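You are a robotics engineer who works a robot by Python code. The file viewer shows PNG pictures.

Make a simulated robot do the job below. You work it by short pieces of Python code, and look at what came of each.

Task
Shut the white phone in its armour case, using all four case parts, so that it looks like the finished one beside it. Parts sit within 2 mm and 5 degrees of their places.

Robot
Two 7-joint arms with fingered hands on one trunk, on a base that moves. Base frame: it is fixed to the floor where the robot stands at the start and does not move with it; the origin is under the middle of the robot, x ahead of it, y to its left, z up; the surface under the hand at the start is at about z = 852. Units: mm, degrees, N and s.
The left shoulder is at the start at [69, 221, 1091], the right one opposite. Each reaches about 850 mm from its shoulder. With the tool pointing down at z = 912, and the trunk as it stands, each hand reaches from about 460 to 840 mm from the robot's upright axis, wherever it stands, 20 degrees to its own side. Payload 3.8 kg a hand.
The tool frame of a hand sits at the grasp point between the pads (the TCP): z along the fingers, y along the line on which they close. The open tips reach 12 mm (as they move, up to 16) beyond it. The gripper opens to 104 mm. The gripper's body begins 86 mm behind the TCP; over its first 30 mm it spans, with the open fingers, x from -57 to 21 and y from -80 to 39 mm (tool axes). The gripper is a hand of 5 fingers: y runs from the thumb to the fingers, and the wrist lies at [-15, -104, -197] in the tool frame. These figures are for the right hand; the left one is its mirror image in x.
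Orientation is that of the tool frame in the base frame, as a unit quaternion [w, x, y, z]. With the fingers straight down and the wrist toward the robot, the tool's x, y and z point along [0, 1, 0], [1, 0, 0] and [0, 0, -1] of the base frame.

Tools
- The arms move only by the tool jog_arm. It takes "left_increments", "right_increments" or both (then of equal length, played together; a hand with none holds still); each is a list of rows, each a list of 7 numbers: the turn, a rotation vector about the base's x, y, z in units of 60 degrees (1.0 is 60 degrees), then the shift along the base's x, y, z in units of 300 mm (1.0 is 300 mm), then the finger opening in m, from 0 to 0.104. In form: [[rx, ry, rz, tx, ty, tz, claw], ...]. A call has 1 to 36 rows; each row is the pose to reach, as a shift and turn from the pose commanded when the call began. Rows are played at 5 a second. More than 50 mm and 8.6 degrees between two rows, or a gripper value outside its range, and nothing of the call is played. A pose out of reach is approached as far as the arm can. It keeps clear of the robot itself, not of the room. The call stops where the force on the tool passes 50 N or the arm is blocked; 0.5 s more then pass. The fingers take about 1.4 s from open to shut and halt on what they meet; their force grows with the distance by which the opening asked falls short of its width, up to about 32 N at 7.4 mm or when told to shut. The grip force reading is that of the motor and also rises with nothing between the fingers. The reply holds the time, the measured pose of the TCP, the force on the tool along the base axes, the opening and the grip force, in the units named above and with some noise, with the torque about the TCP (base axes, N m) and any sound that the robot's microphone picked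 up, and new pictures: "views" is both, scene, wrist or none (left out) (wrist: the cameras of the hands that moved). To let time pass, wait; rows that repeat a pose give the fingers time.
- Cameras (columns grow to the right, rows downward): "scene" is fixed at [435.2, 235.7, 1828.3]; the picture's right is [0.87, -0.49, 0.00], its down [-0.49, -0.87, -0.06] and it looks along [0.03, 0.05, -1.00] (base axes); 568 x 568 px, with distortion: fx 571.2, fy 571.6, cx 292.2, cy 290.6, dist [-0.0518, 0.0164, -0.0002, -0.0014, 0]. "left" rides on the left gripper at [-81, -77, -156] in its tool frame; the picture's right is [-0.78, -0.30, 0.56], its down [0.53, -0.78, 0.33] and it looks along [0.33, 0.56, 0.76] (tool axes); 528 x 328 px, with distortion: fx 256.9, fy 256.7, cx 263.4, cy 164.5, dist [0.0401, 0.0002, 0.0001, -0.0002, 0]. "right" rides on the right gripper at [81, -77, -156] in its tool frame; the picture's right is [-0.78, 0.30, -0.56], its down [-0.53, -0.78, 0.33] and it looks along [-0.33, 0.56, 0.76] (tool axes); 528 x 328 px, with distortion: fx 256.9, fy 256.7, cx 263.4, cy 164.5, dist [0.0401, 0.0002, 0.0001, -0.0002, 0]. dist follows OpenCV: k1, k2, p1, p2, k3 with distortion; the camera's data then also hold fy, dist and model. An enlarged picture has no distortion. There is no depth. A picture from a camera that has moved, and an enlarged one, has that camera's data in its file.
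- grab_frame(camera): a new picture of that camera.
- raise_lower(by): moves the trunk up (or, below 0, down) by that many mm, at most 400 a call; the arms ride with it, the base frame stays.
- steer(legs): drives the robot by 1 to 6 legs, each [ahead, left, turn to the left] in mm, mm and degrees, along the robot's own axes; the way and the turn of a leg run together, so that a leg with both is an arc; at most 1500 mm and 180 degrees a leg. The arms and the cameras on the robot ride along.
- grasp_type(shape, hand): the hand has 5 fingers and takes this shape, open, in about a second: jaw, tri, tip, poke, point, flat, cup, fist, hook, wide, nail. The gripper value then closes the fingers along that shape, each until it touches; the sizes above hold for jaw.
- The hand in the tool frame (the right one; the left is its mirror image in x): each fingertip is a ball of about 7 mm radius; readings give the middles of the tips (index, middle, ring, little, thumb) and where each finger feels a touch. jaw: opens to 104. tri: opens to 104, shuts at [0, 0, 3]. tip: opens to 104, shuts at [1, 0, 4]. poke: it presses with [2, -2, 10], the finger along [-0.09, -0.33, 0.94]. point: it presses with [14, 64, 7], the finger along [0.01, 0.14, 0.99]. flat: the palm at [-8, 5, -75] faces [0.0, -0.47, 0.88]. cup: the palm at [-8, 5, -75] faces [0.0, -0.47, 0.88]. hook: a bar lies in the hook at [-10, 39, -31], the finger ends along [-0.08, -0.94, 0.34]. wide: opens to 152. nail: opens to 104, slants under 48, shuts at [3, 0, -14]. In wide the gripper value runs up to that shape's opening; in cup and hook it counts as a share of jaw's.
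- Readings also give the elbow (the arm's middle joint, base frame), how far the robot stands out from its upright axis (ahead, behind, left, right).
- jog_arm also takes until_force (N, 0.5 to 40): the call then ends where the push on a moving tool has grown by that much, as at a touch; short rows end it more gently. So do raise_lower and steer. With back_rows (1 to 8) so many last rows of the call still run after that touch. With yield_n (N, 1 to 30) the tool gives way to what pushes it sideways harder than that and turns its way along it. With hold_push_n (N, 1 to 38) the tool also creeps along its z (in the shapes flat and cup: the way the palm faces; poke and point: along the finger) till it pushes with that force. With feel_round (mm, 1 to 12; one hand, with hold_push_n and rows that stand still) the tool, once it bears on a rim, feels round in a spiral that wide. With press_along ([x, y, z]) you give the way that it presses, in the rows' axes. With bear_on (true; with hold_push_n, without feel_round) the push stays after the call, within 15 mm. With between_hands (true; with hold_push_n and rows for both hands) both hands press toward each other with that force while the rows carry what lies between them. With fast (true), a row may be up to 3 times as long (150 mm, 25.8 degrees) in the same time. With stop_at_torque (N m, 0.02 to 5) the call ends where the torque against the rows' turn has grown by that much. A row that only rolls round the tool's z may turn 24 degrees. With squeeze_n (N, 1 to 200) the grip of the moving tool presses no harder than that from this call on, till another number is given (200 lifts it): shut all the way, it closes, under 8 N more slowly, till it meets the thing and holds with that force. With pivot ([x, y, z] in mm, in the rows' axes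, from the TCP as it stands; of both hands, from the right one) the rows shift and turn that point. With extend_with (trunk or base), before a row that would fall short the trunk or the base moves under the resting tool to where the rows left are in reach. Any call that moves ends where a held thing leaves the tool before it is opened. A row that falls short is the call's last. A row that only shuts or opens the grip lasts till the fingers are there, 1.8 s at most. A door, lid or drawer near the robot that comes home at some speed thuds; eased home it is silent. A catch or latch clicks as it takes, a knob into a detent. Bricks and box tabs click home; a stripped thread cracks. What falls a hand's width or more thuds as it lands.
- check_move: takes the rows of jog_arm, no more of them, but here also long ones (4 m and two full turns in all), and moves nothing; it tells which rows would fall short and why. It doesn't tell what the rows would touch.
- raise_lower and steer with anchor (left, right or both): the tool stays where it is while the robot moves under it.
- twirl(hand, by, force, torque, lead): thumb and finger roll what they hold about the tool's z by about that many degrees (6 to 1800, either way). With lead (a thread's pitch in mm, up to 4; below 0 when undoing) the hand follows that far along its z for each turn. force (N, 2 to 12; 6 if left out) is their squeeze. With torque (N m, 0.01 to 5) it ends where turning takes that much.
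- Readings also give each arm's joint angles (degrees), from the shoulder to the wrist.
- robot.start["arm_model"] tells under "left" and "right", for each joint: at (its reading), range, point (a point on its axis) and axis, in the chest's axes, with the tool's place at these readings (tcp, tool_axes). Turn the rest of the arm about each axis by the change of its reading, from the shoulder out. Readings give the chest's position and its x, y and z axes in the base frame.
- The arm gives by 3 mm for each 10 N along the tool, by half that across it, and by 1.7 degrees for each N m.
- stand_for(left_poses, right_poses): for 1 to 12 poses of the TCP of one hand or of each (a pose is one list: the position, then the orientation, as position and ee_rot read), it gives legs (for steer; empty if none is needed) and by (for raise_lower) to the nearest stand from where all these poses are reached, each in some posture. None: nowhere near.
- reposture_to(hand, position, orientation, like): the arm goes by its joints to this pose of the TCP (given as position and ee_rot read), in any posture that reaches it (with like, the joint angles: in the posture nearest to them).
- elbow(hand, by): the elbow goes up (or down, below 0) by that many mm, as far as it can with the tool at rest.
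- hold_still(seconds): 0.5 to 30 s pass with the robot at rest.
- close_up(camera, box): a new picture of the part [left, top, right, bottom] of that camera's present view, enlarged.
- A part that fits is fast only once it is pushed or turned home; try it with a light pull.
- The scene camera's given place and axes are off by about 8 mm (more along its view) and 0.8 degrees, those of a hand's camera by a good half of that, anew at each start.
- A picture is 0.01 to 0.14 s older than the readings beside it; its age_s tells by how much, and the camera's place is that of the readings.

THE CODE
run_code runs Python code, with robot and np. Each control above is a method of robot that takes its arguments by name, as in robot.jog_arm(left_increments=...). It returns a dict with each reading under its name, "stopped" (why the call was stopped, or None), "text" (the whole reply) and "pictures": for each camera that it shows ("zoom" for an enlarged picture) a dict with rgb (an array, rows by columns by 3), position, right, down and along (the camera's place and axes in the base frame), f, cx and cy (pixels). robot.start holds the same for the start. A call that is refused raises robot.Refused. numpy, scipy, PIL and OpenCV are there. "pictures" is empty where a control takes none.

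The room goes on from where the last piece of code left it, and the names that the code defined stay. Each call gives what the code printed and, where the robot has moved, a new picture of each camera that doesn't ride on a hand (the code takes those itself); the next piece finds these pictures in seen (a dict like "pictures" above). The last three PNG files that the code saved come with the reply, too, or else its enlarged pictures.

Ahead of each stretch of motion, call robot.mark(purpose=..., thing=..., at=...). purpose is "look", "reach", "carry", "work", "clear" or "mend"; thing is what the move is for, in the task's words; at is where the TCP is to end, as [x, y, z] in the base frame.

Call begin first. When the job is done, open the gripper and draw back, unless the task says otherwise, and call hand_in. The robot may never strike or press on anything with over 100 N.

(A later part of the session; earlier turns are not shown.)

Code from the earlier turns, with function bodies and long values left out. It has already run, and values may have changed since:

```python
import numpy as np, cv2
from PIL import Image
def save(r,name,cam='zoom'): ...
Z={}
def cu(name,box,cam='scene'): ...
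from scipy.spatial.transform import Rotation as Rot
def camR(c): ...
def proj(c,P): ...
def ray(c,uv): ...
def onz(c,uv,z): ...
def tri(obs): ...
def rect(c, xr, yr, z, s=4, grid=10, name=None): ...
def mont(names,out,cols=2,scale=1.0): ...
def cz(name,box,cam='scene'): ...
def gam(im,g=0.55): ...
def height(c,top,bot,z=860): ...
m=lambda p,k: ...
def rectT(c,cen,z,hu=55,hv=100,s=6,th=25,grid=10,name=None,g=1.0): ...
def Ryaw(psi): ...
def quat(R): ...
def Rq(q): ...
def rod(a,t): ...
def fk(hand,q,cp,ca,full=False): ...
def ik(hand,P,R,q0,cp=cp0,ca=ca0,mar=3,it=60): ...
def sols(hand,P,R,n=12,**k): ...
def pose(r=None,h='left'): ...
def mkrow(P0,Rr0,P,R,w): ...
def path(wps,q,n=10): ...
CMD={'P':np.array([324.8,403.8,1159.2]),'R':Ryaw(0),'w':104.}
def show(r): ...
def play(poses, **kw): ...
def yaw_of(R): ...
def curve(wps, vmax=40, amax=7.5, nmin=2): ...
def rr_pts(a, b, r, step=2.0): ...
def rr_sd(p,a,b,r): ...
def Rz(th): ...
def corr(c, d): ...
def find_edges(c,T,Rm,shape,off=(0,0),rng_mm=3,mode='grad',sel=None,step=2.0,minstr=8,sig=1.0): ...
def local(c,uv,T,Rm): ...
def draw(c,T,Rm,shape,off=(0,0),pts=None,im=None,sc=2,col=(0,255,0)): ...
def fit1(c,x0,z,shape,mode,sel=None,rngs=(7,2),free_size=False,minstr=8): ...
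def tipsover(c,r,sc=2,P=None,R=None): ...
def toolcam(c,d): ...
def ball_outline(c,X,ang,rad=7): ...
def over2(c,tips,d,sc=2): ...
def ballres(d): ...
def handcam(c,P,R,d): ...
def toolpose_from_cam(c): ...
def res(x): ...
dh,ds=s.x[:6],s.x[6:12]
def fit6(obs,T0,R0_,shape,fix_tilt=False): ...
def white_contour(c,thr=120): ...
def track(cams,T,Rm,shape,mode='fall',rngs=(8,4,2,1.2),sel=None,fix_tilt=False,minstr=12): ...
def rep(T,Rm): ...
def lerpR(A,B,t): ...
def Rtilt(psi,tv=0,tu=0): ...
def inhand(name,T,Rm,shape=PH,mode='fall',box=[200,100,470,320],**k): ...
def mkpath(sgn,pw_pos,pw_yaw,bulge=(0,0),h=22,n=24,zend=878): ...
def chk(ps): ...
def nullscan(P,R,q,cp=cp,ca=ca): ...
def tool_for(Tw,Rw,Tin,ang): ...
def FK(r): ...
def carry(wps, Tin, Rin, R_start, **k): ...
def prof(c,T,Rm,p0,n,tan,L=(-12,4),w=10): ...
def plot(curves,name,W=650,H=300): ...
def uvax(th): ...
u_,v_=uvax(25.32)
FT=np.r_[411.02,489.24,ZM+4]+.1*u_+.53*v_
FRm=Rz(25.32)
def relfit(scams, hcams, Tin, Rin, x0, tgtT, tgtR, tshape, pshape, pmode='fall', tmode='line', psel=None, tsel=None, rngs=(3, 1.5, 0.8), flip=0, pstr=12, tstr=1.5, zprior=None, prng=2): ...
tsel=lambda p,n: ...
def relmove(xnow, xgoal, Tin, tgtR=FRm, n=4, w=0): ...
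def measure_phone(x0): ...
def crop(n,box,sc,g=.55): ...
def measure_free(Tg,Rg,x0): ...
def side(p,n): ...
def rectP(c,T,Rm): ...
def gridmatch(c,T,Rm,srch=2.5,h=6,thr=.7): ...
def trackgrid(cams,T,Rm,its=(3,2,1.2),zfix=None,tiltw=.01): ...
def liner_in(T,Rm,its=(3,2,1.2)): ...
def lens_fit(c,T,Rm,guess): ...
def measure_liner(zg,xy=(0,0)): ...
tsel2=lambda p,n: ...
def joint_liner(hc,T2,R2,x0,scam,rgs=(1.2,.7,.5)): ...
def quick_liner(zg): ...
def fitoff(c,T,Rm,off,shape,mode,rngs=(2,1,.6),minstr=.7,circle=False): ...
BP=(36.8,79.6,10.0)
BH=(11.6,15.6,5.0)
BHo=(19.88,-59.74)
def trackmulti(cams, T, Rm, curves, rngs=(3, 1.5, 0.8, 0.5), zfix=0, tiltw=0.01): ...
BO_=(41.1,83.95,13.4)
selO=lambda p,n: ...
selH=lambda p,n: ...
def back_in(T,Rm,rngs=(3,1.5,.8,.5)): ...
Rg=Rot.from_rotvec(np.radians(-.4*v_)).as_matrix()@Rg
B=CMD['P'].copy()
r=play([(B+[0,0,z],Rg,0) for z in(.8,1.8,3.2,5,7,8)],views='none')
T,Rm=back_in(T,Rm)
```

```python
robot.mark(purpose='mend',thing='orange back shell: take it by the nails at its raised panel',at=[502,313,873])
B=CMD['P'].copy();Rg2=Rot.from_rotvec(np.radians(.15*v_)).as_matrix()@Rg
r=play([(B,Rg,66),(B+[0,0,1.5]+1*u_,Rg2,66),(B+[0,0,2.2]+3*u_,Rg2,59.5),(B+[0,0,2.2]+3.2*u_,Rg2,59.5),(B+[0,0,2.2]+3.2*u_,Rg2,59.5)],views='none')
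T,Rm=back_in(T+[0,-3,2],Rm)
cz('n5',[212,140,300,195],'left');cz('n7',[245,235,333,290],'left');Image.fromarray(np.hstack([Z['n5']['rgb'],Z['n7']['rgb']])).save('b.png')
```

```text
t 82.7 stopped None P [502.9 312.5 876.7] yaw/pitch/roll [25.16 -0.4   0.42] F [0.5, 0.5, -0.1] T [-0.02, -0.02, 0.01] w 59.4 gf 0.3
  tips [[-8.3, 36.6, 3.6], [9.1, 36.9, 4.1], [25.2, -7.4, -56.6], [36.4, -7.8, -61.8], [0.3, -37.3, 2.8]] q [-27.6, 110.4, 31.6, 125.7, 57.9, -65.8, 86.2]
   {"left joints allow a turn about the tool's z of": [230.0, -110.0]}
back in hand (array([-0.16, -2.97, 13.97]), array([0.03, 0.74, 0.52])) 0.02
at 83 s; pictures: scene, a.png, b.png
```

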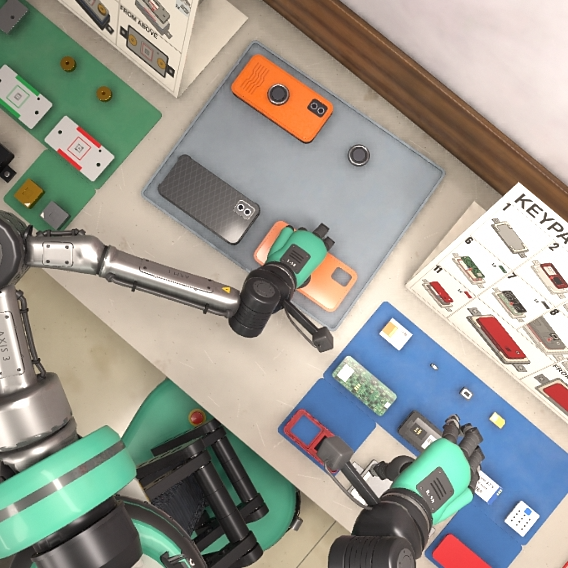

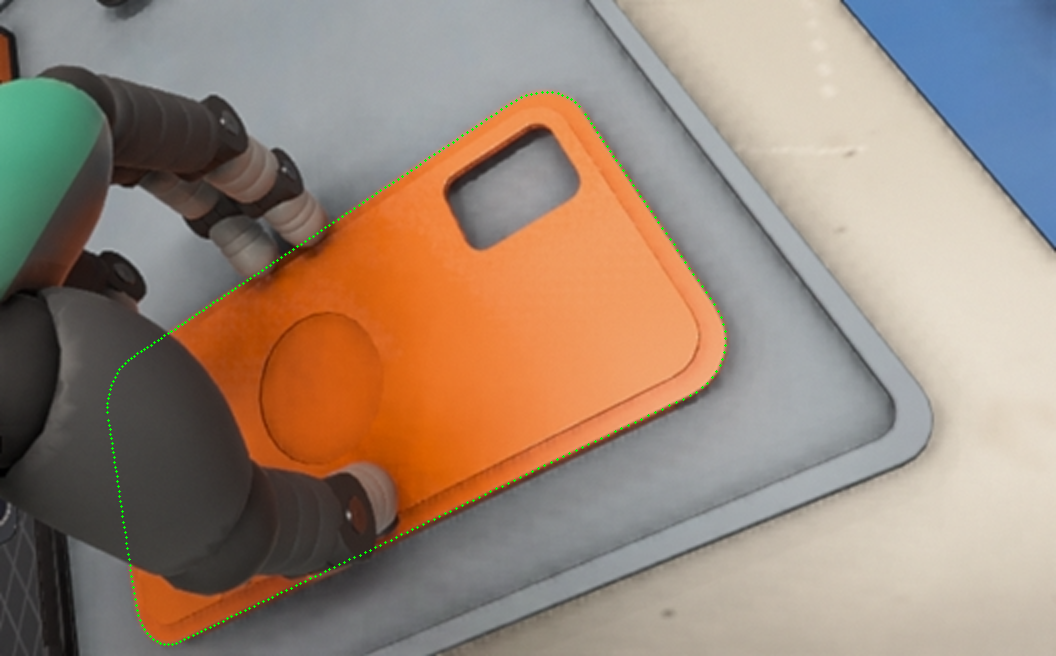

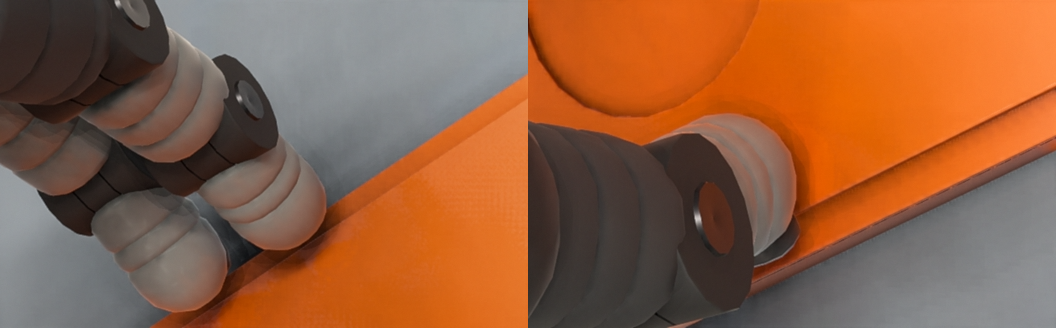

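```python
B=CMD['P']-1.2*u_;Rg3=Rot.from_rotvec(np.radians(.35*v_)).as_matrix()@Rg2
r=play([(B-[0,0,.5],Rg3,59.5),(B-[0,0,1.6],Rg3,59.5)],views='none')
B=CMD['P'].copy()
r=play([(B,Rg3,59.5)]*4+[(B,Rg3,0)]*5,squeeze_n=6,hold_push_n=3,views='none');CMD['R']=Rg3
T,Rm=back_in(T+[0,1,-2],Rm)
cz('n5',[212,140,300,195],'left');cz('n7',[245,235,333,290],'left');Image.fromarray(np.hstack([Z['n5']['rgb'],Z['n7']['rgb']])).save('b.png')
```

```text
t 83.3 stopped None P [502.3 311.7 873.7] yaw/pitch/roll [25.16 -0.4   0.42] F [0.4, 0.1, 0.6] T [-0.04, 0.02, 0.0] w 59.5 gf 0.0
  tips [[-8.5, 37.5, 4.0], [9.1, 36.9, 4.1], [25.2, -7.4, -56.6], [36.4, -7.8, -61.8], [0.3, -37.3, 2.8]] q [-27.7, 110.4, 31.5, 126.0, 57.6, -65.8, 86.5]
   {'left_touch': [None, None, None, None, [0.4, -37.6, 11.2]], "left joints allow a turn about the tool's z of": [230.0, -110.0]}
t 85.7 stopped None P [503.5 312.8 873.2] yaw/pitch/roll [25.42 -0.54  0.2 ] F [0.1, 1.3, 3.4] T [-0.02, 0.03, 0.07] w 54.9 gf 6.0
  tips [[-8.4, 32.6, 4.2], [9.4, 35.5, 3.9], [23.4, -6.9, -60.7], [34.9, -8.1, -67.1], [0.3, -37.3, 2.8]] q [-27.9, 110.6, 31.5, 125.8, 57.7, -65.6, 86.7]
   {'left_mean force': [0.42, 0.38, 2.85], 'left_touch': [[-12.1, 34.3, 10.0], [5.1, 33.3, 11.3], None, None, [4.2, -39.4, 10.6]], "left joints allow a turn about the tool's z of": [230.0, -110.0]}
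back in hand (array([ 0.21, -2.16, 11.87]), array([0.15, 0.62, 0.24])) 0.018
at 86 s; pictures: scene, a.png, b.png
```

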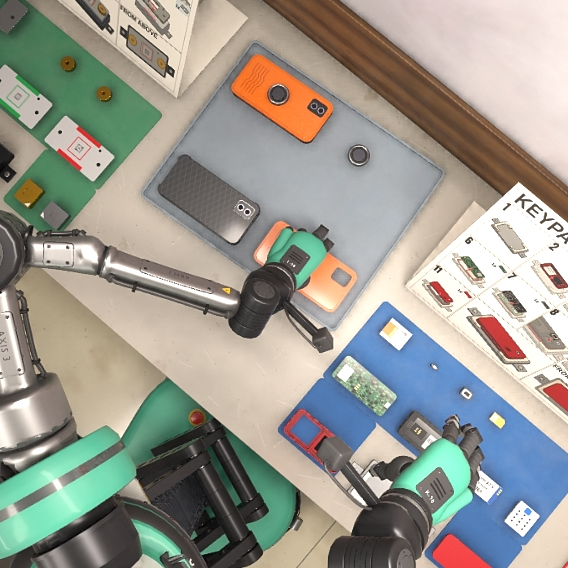

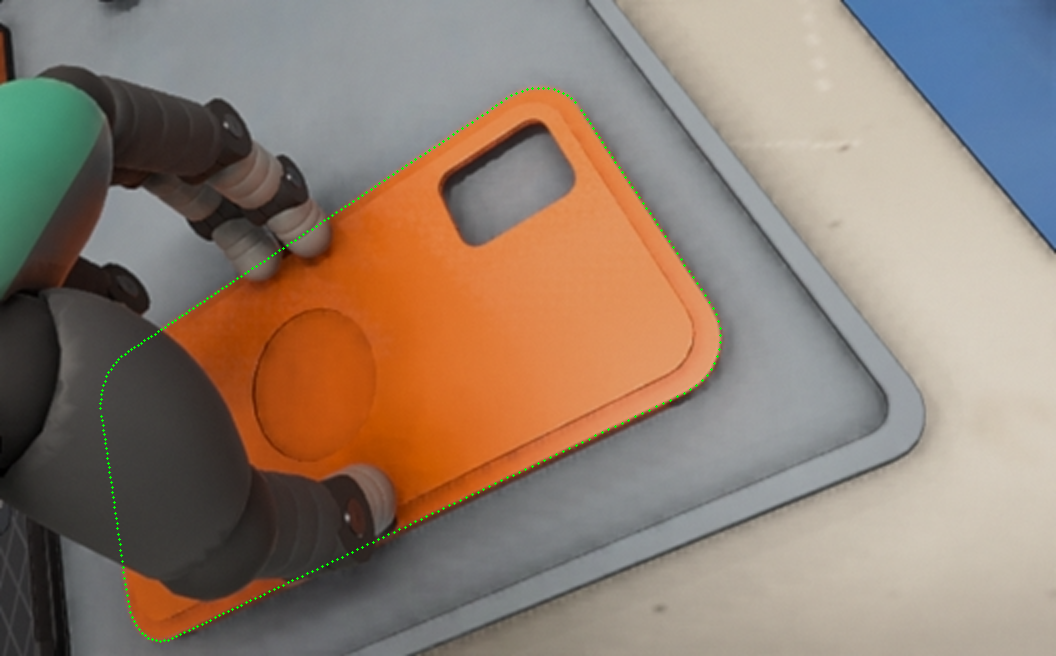

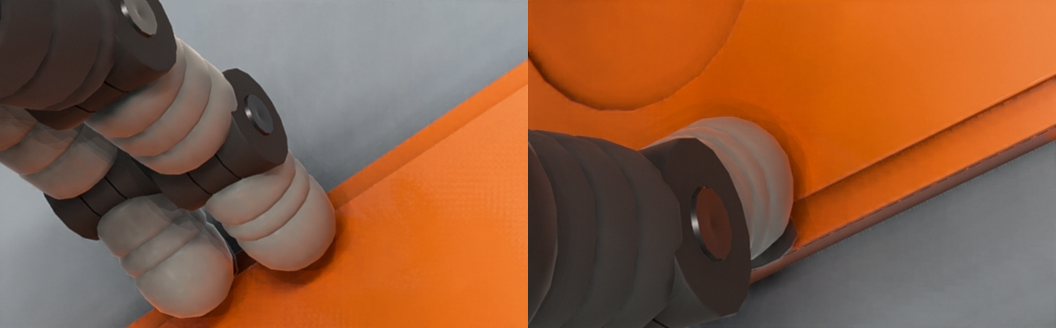

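```python
robot.mark(purpose='carry',thing='orange back shell onto the liner',at=[413,490,880])
B=CMD['P'].copy()
r=play([(B+[0,0,z],Rg3,0) for z in(.8,1.8,3.2,5,6.5)],views='none');print(FK(r)[0])
T,Rm=back_in(T,Rm)
cz('n5',[212,140,300,195],'left');cz('n7',[245,235,333,290],'left');Image.fromarray(np.hstack([Z['n5']['rgb'],Z['n7']['rgb']])).save('b.png')
```

```text
t 87.2 stopped None P [501.7 311.8 878.5] yaw/pitch/roll [25.16 -0.28  0.23] F [-0.7, 0.0, 0.5] T [-0.04, -0.03, 0.0] w 54.8 gf 6.0
  tips [[-8.4, 31.7, 4.0], [7.8, 34.8, 3.8], [24.8, -4.3, -64.5], [37.3, -6.2, -71.3], [0.7, -37.4, 2.8]] q [-27.0, 110.3, 31.7, 125.9, 58.6, -66.2, 85.8]
   {'left_touch': [[-11.8, 33.9, 11.3], [4.4, 33.5, 10.8], None, None, [5.7, -40.3, 11.5]], "left joints allow a turn about the tool's z of": [230.0, -110.0]}
[502.22995355 312.19458474 879.42328075]
back in hand (array([ 0.51, -2.23, 11.91]), array([ 0.28,  0.63, -0.61])) 0.022
at 87 s; pictures: scene, a.png, b.png
```

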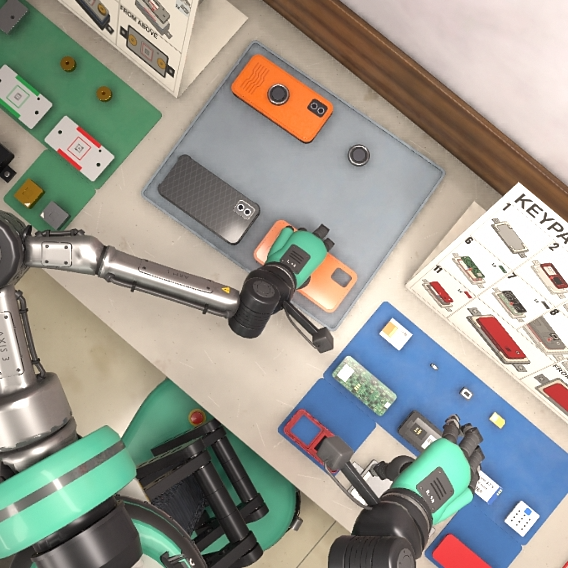

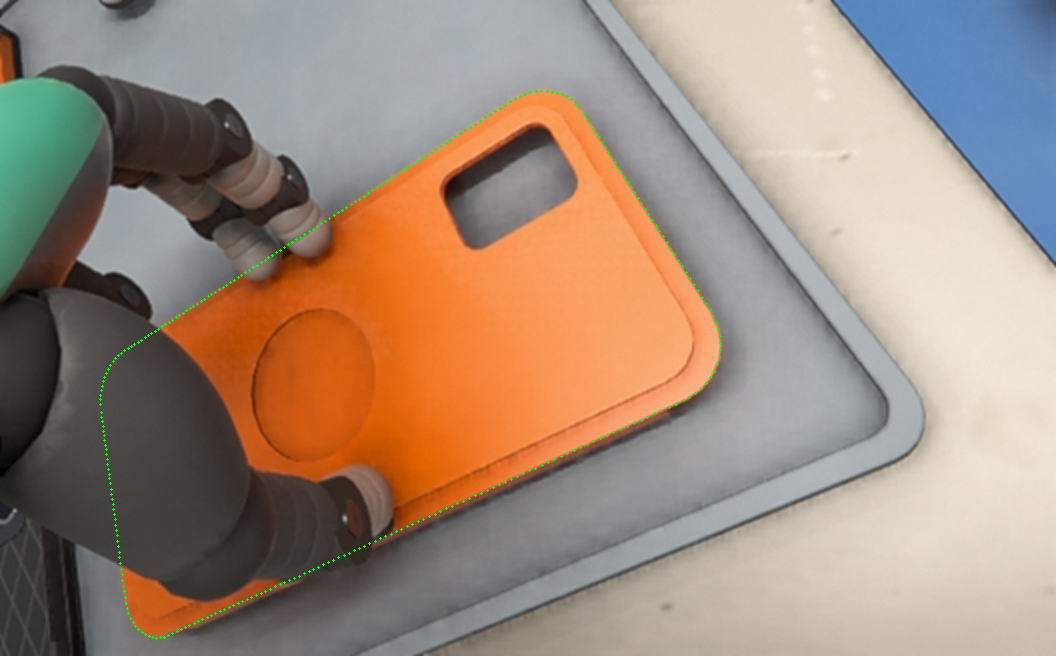

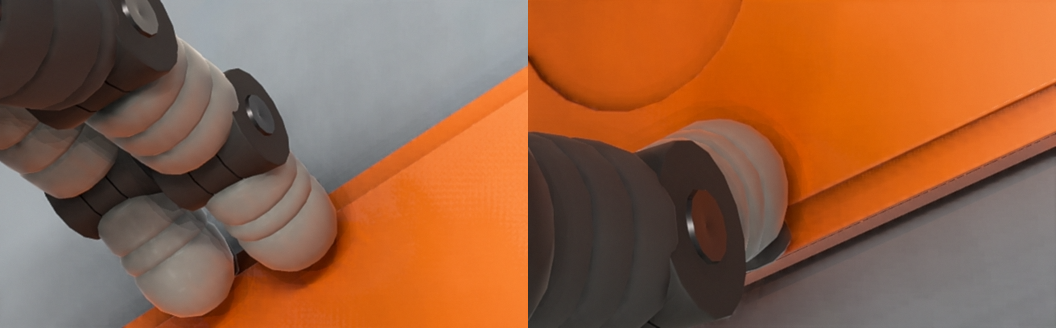

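```python
Tin,Rin=T.copy(),Rm.copy()
cz('s30',[153,143,273,263]);c=corr(Z['s30'],ds)
Ts,Rs_,md,n=trackgrid([c],FT+FRm@np.r_[1,0,6.2],FRm,(3,1.5,1),zfix=50,tiltw=50)
xL=np.r_[FRm.T@(Ts-FT),Rot.from_matrix(FRm.T@Rs_).as_euler('xyz',degrees=True)];print('liner',xL.round(2),n)
cs=[]
for (p0,n,tan) in [((-41,-45),(-1,0),(0,1)),((-41,45),(-1,0),(0,1)),((41,-45),(1,0),(0,1)),((41,45),(1,0),(0,1)),((0,-84),(0,-1),(1,0)),((0,84),(0,1),(1,0))]:
    cs.append((str(p0),[(lambda a:(a[0]+np.dot(p0,n),a[1]))(prof(corr(Z[nm],ds),FT,FRm,p0,n,tan,L=(-5,4),w=8)) for nm in('s30','frame2')]))
plot(cs,'c.png')
Pn,Rn=FK(r);Cl=Pn+Rn@Tin
C0=CMD['P']+CMD['R']@Tin;y0=Rot.from_matrix(CMD['R']@Rin).as_euler('xyz',degrees=True)[2];off=C0-Cl;print(C0,y0,off)
Cf=FT+FRm@np.r_[.6,0,16.5]+[.9,.5,1.2]+off
ps=carry([(C0,y0),(np.r_[(C0*.95+Cf*.05)[:2],Cf[2]+2.5],25),(np.r_[(C0*.12+Cf*.88)[:2],Cf[2]+2.5],25.4),(Cf,25.45)],Tin,Rin,CMD['R'],vmax=13,amax=5)
t=chk(ps);print(len(ps),t);print(np.array([p[0] for p in ps])[::2].round(1))
if t.startswith('every'): 
    r=play(ps,views='none');print(FK(r)[0]);T,Rm=back_in(Tin,Rin)
    cz('s31',[175,165,280,270]);Image.fromarray(gam(Z['s31']['rgb'],.8)).save('b.png')
```

```text
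liner [ 0.95 -0.04  6.2   0.   -0.    0.  ] [384]
[501.27930205 312.31126813 867.78904692] 24.54767444570637 [1.21508727 0.55950575 0.28837262]
18 every row is in reach
[[502.  315.8 884.4]
 [494.2 331.6 890.3]
 [484.  352.3 890.3]
 [472.8 375.2 890.3]
 [460.9 399.3 890.3]
 [448.8 424.  890.3]
 [436.8 448.5 890.3]
 [425.2 472.  890.3]
 [417.2 488.3 888.3]]
t 91.3 stopped None P [414.2 491.3 886.1] yaw/pitch/roll [26.15 -1.1   0.26] F [-0.4, -0.5, -0.4] T [-0.01, -0.01, 0.03] w 54.7 gf 6.2
  tips [[-8.4, 31.7, 4.0], [7.8, 34.8, 3.8], [24.8, -4.3, -64.5], [37.3, -6.2, -71.3], [0.7, -37.4, 2.8]] q [-23.3, 56.5, 50.1, 125.7, 51.6, -80.6, 32.6]
   {'left_touch': [[-12.7, 33.4, 12.2], [5.3, 34.5, 10.8], None, None, [5.9, -40.5, 10.6]], "left joints allow a turn about the tool's z of": [200.0, -160.0]}
[413.60683773 491.50794541 885.8987606 ]
back in hand (array([ 0.49, -2.19, 11.86]), array([ 0.37,  0.67, -0.76])) 0.031
at 91 s; pictures: scene, c.png, a.png, b.png
```

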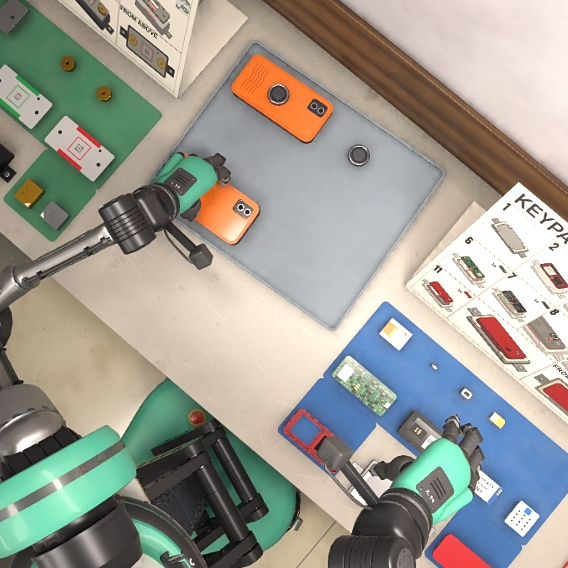

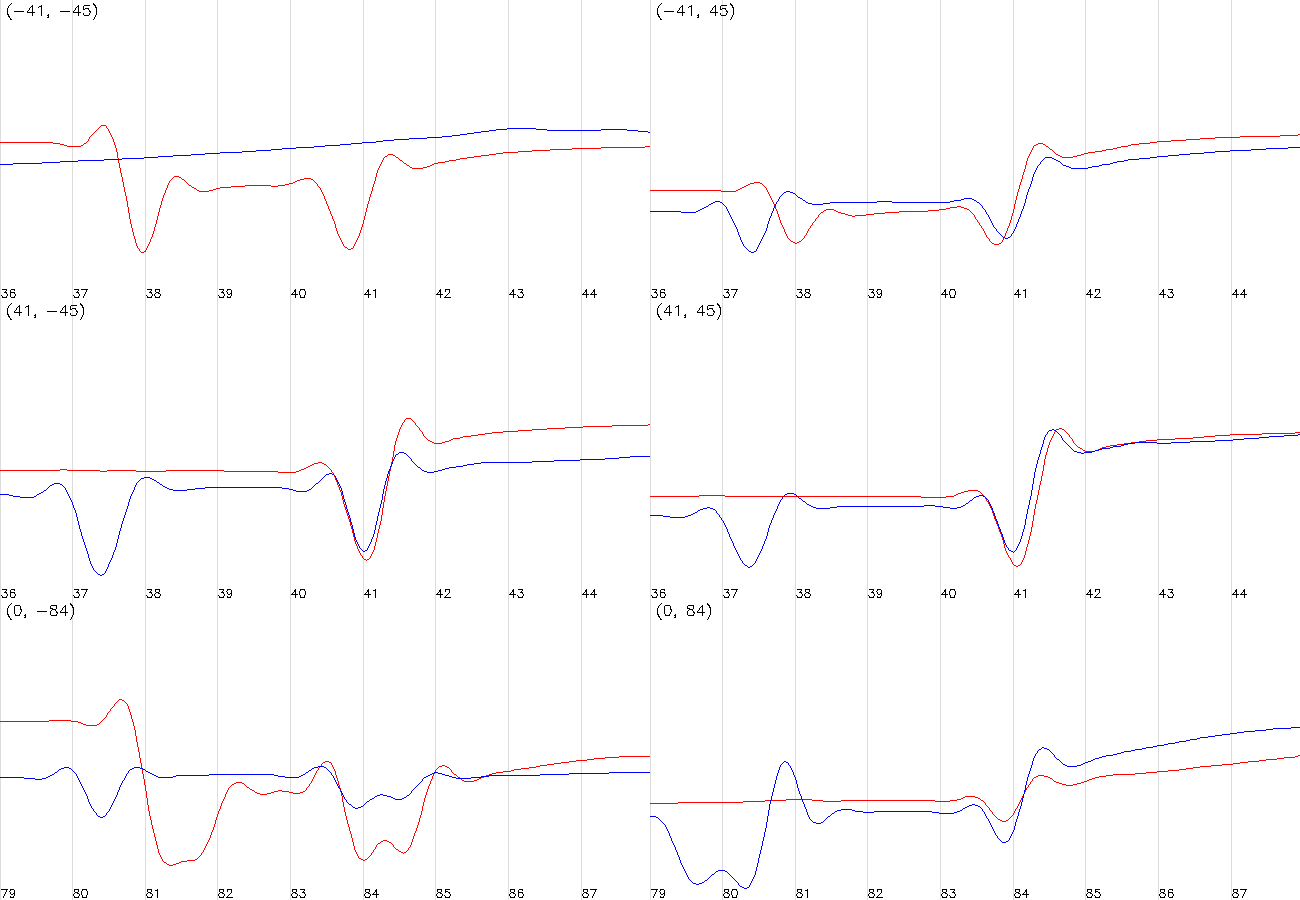

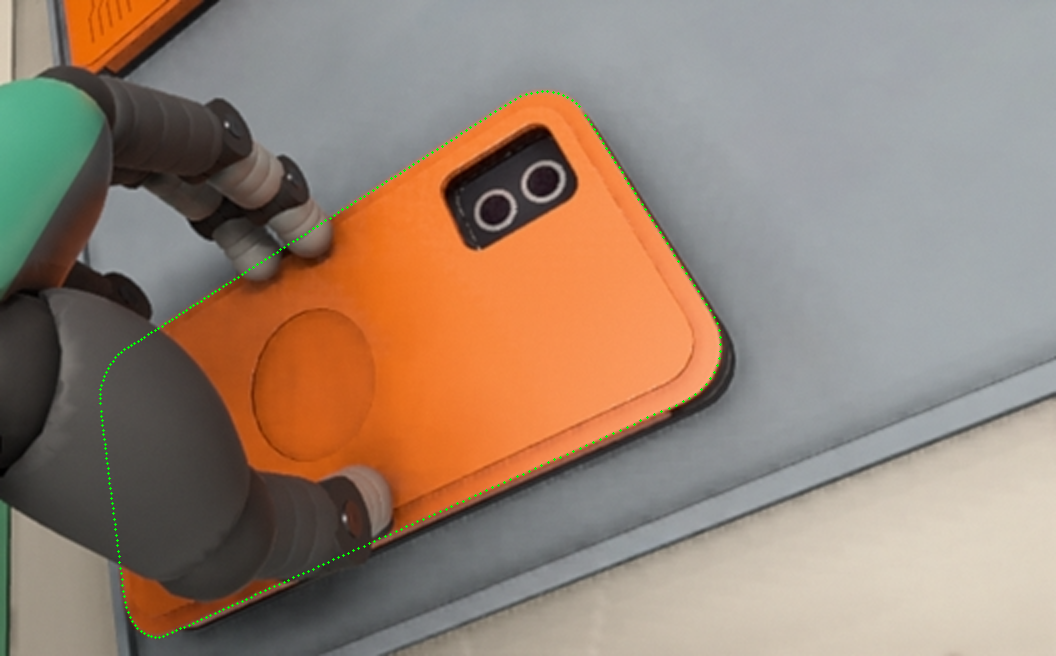

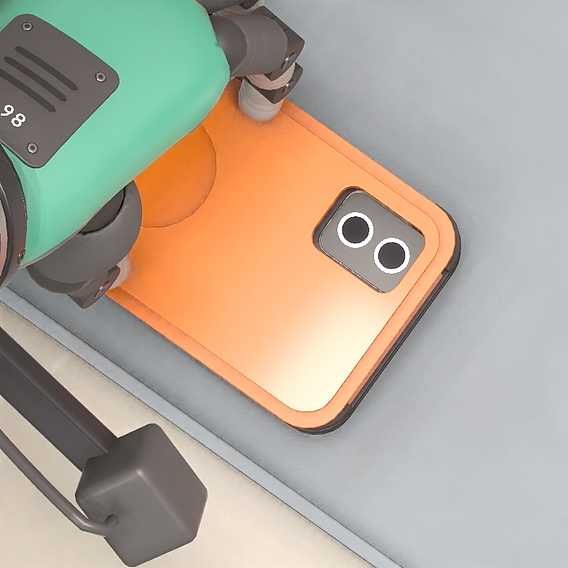

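```python
Tin,Rin=T.copy(),Rm.copy()
selS=lambda p,n:(p[:,0]>30)&(p[:,1]<-15)&(p[:,1]>-80)|(p[:,1]<-73)&(np.abs(p[:,0])>29)
CS=[(BO_,np.zeros(2),0,'orange',selS,8),(BH,np.array(BHo),1.1,'unorange',selH,8),(BP,np.zeros(2),1.1,'line',lambda p,n:p[:,1]<-5,.5)]
def measure_back(zg,x0=(0.6,0)):
    global Tin,Rin
    T2,R2=back_in(Tin,Rin,rngs=(2,1,.6));cz('s31',[175,165,280,270]);cz('q4',[280,215,380,280],'left')
    sc_=corr(Z['s31'],ds)
    Ts,Rs_,md,obs=trackmulti([sc_],FT+FRm@np.r_[x0,zg],FRm,CS[:2],rngs=(3,1.5),zfix=50,tiltw=50)
    Ts,Rs_,md,obs=trackmulti([sc_],Ts,Rs_,CS,rngs=(.8,.5),zfix=50,tiltw=50)
    xs=np.r_[FRm.T@(Ts-FT),Rot.from_matrix(FRm.T@Rs_).as_euler('xyz',degrees=True)];print('scene',xs.round(2),round(md,3))
    Rr=Rot.from_euler('xyz',xs[3:],degrees=True).as_matrix();Rt=R2@Rr.T;Tt=T2-Rt@xs[:3]
    h={n:toolcam(Z[n],dh) for n in('k2','k3','k4','q4')}
    print('lens hand',lens_fit(h['k2'],Tt+Rt@[0,0,6.9],Rt,[(20.3,-53),(20.3,-67)]).round(2).tolist(),'scene',lens_fit(sc_,FT+[0,0,6.9],FRm,[(20.3,-53),(20.3,-67)]).round(2).tolist())
    cs=[]
    for k,(p0,n,tan) in [('k3',((-41,-58),(-1,0),(0,1))),('q4',((-41,-20),(-1,0),(0,1))),('k4',((-41,55),(-1,0),(0,1))),('k3',((-15,-84),(0,-1),(1,0)))]:
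        ts,g=prof(h[k],Tt,Rt,p0,n,tan,L=(-5,4),w=4);cs.append((str(p0),[(ts+np.dot(p0,n),g*1.3)]))
    plot(cs,'b.png');mont(['k2','k3','k4','q4'],'a.png',2,1.3);Image.fromarray(gam(np.array(Image.open('a.png')),0.65)).save('a.png')
    Image.fromarray(draw(sc_,Ts,Rs_,BO_,sc=1.3)).save('c.png')
    return T2,R2,xs
T2,R2,xs=measure_back(16.5)
Pn,Rn=FK(r);print('tilt by arm',Rot.from_matrix(FRm.T@Rn@R2).as_euler('xyz',degrees=True).round(2))
```

```text
back in hand (array([ 0.49, -2.19, 11.88]), array([ 0.38,  0.65, -0.75])) 0.039
scene [-7.20e-01 -3.40e-01  1.65e+01 -0.00e+00 -0.00e+00  1.00e-02] 0.043
lens hand [[20.99, -52.99, 4.32], [21.0, -67.11, 4.33]] scene [[20.44, -52.94, 4.28], [20.41, -66.9, 4.27]]
tilt by arm [ 0.17 -0.43  0.11]
at 91 s; pictures: b.png, a.png, c.png
```

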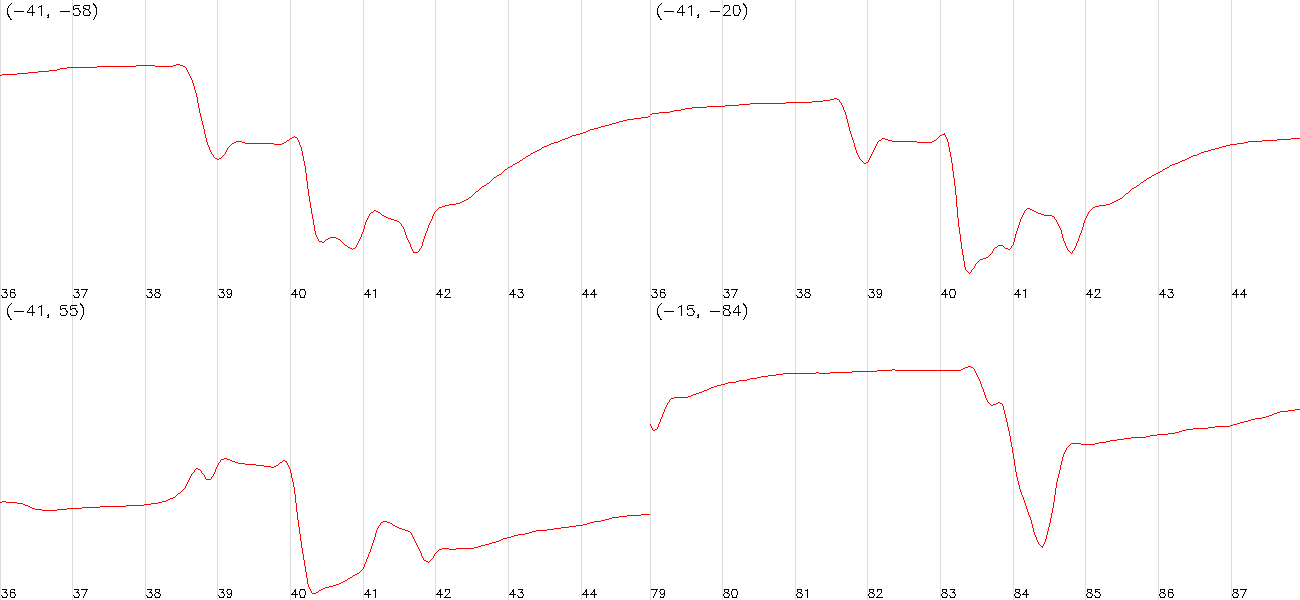

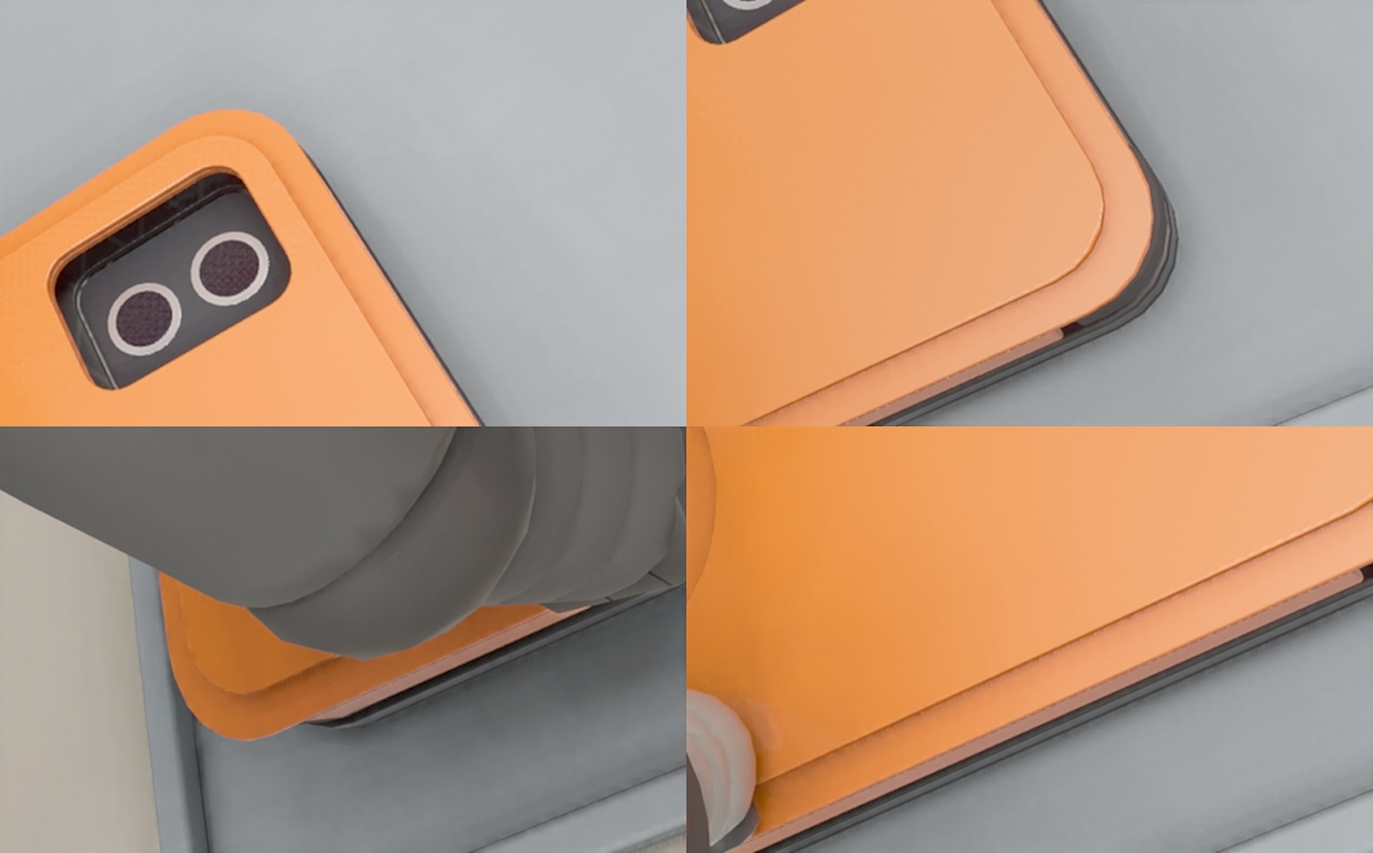

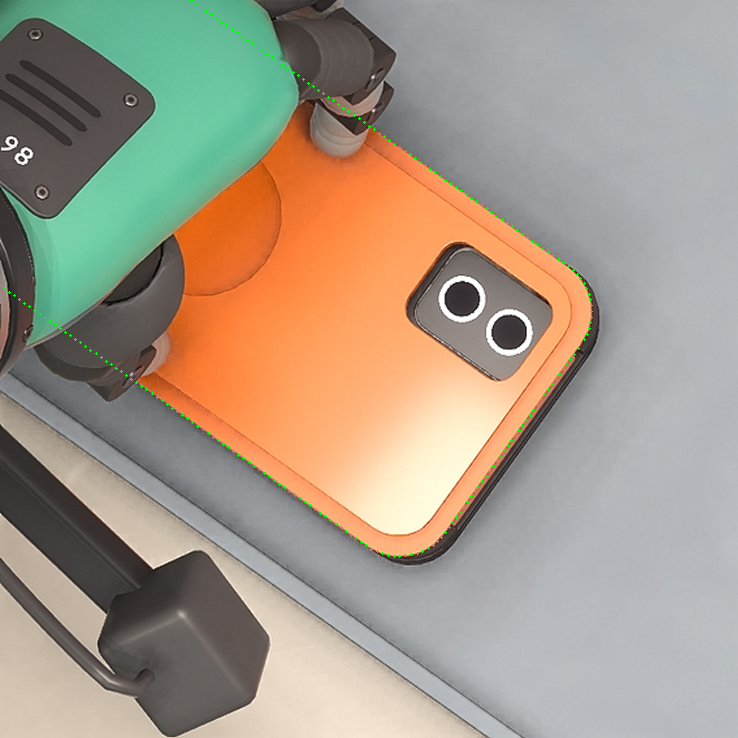

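```python
ps=relmove(np.array([-.65,-.1,15.8,.1,-.3,0]),[.9,0,14.5,0,0,0],Tin,n=3)
r=play(ps,views='none');print(FK(r)[0])
T2,R2,xs=measure_back(14.5)
```

```text
t 92.0 stopped None P [416.9 492.  884.8] yaw/pitch/roll [26.15 -0.77 -0.07] F [-0.1, -0.1, -0.1] T [-0.05, -0.02, -0.02] w 54.7 gf 6.1
  tips [[-8.4, 31.7, 4.0], [7.8, 34.8, 3.8], [24.8, -4.3, -64.5], [37.3, -6.2, -71.3], [0.7, -37.4, 2.8]] q [-22.9, 57.0, 49.7, 125.0, 52.1, -80.6, 32.7]
   {'left_touch': [[-13.1, 33.8, 12.2], [4.9, 34.0, 11.1], None, None, [6.8, -40.4, 10.5]], "left joints allow a turn about the tool's z of": [200.0, -160.0]}
[415.46210246 491.87141688 885.38910038]
back in hand (array([ 0.5 , -2.15, 11.91]), array([ 0.45,  0.62, -0.75])) 0.031
scene [ 0.7  -0.4  14.5  -0.   -0.    0.02] 0.048
lens hand [[20.35, -53.05, 4.3], [20.34, -67.07, 4.3]] scene [[20.44, -52.94, 4.28], [20.41, -66.9, 4.27]]
at 92 s; pictures: scene, b.png, a.png, c.png
```

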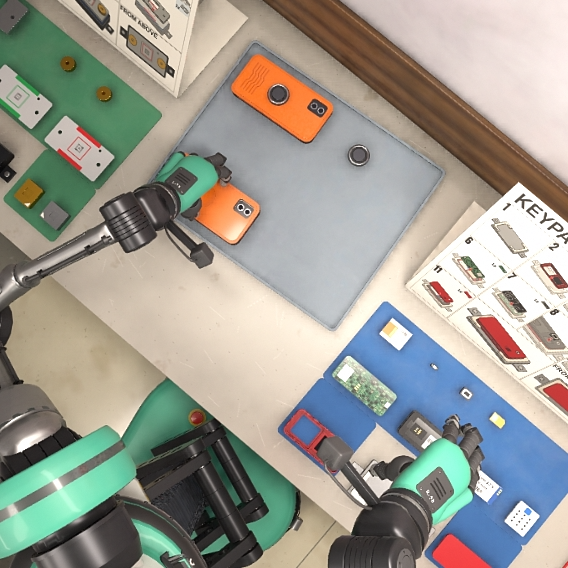

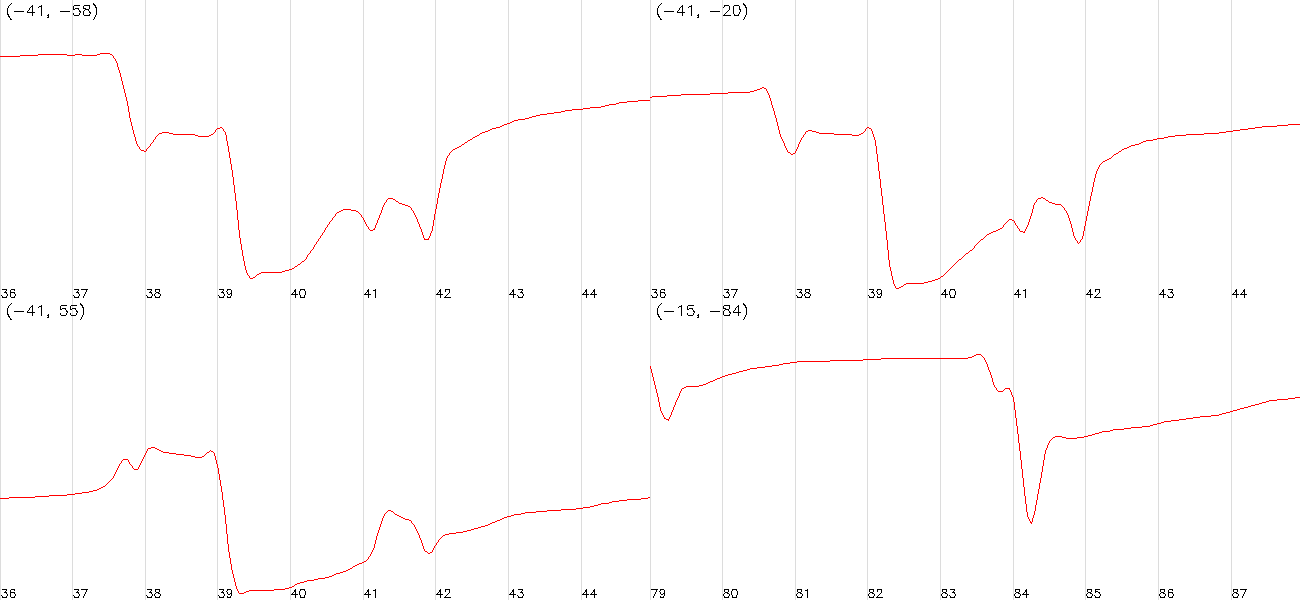

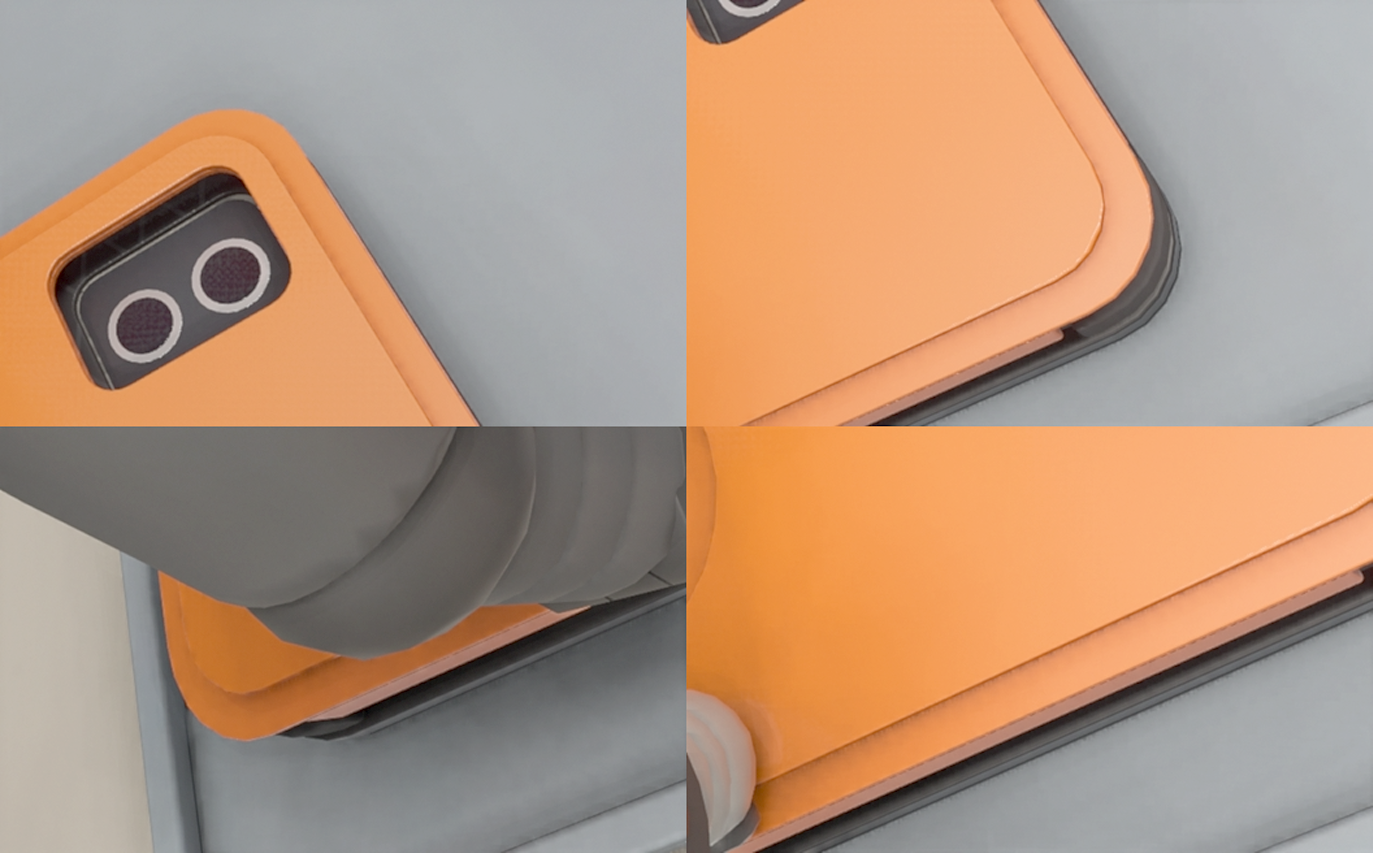

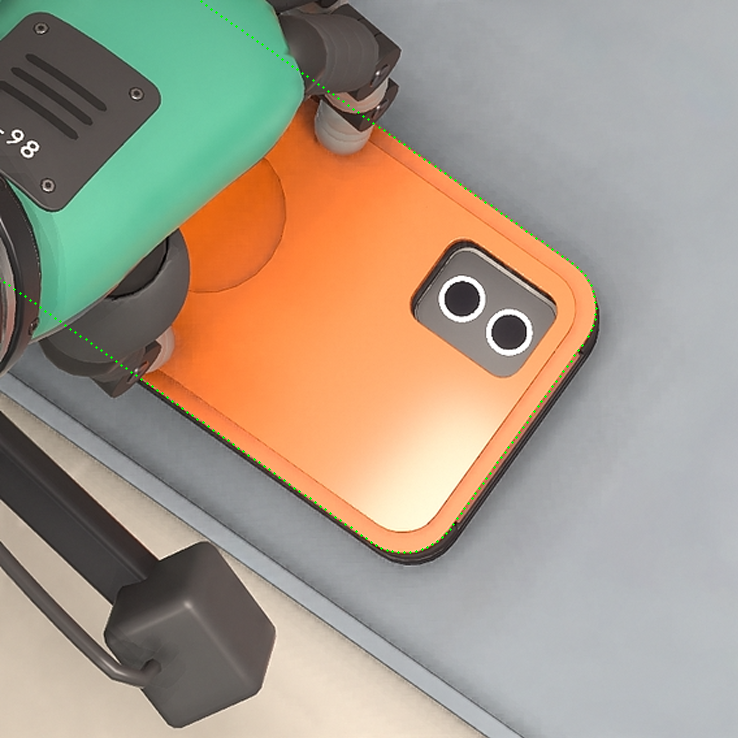

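```python
robot.mark(purpose='work',thing='press the back shell shut',at=[415,491,878])
B=CMD['P']+.3*v_;Rk=CMD['R'].copy()
r=play([(B-[0,0,z]-du*u_,Rk,0) for z,du in[(.5,0),(1.3,0),(2.1,0),(2.9,0),(3.7,.3),(4.5,.6),(5.3,.8),(6.1,.8),(6.8,.8),(7.5,.8),(8.2,.8),(8.9,.8)]],until_force=3,views='none');CMD['R']=Rk;print(FK(r)[0])
def extra(r): print([l for l in r['text'].split('\n') if not l.startswith(('left','right','chest','trunk','stands','robot x'))])
extra(r)
zg=14.5-(885.4-FK(r)[0][2]);print(zg)
T2,R2,xs=measure_back(max(7.4,zg))
```

```text
t 94.8 stopped stopped in row 11 (left hand): the force on the tool changed by as much as was asked; the commanded pose now lies on the row's line, as far along as the tool got P [415.2 490.8 878.6] yaw/pitch/roll [26.24 -0.71 -0.17] F [0.2, 0.8, 1.3] T [-0.01, 0.04, 0.06] w 54.4 gf 6.1
  tips [[-8.4, 31.7, 4.0], [7.8, 34.8, 3.8], [24.8, -4.3, -64.5], [37.3, -6.2, -71.3], [0.7, -37.4, 2.8]] q [-23.1, 56.6, 49.0, 125.0, 51.5, -80.0, 32.8]
   {'left_touch': [[-13.5, 32.9, 12.2], [6.3, 34.1, 11.4], None, None, [4.9, -40.3, 10.7]], "left joints allow a turn about the tool's z of": [200.0, -160.0], 'heard': 'snap', 'stopped in row 11 (left hand)': "the force on the tool changed by as much as was asked; the commanded pose now lies on the row's line, as far along as the tool got"}
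[415.05469035 491.11670025 879.74103796]
['clock: 94.8', 'heard: snap', "stopped in row 11 (left hand): the force on the tool changed by as much as was asked; the commanded pose now lies on the row's line, as far along as the tool got"]
8.841037959533537
back in hand (array([ 0.67, -2.39, 11.84]), array([ 0.73,  0.73, -0.95])) 0.025
scene [-0.09 -0.58  8.84 -0.   -0.   -0.17] 0.037
lens hand [[20.76, -53.0, 4.32], [20.79, -67.04, 4.32]] scene [[20.46, -52.96, 4.28], [20.43, -66.91, 4.27]]
at 95 s; pictures: scene, b.png, a.png, c.png
```

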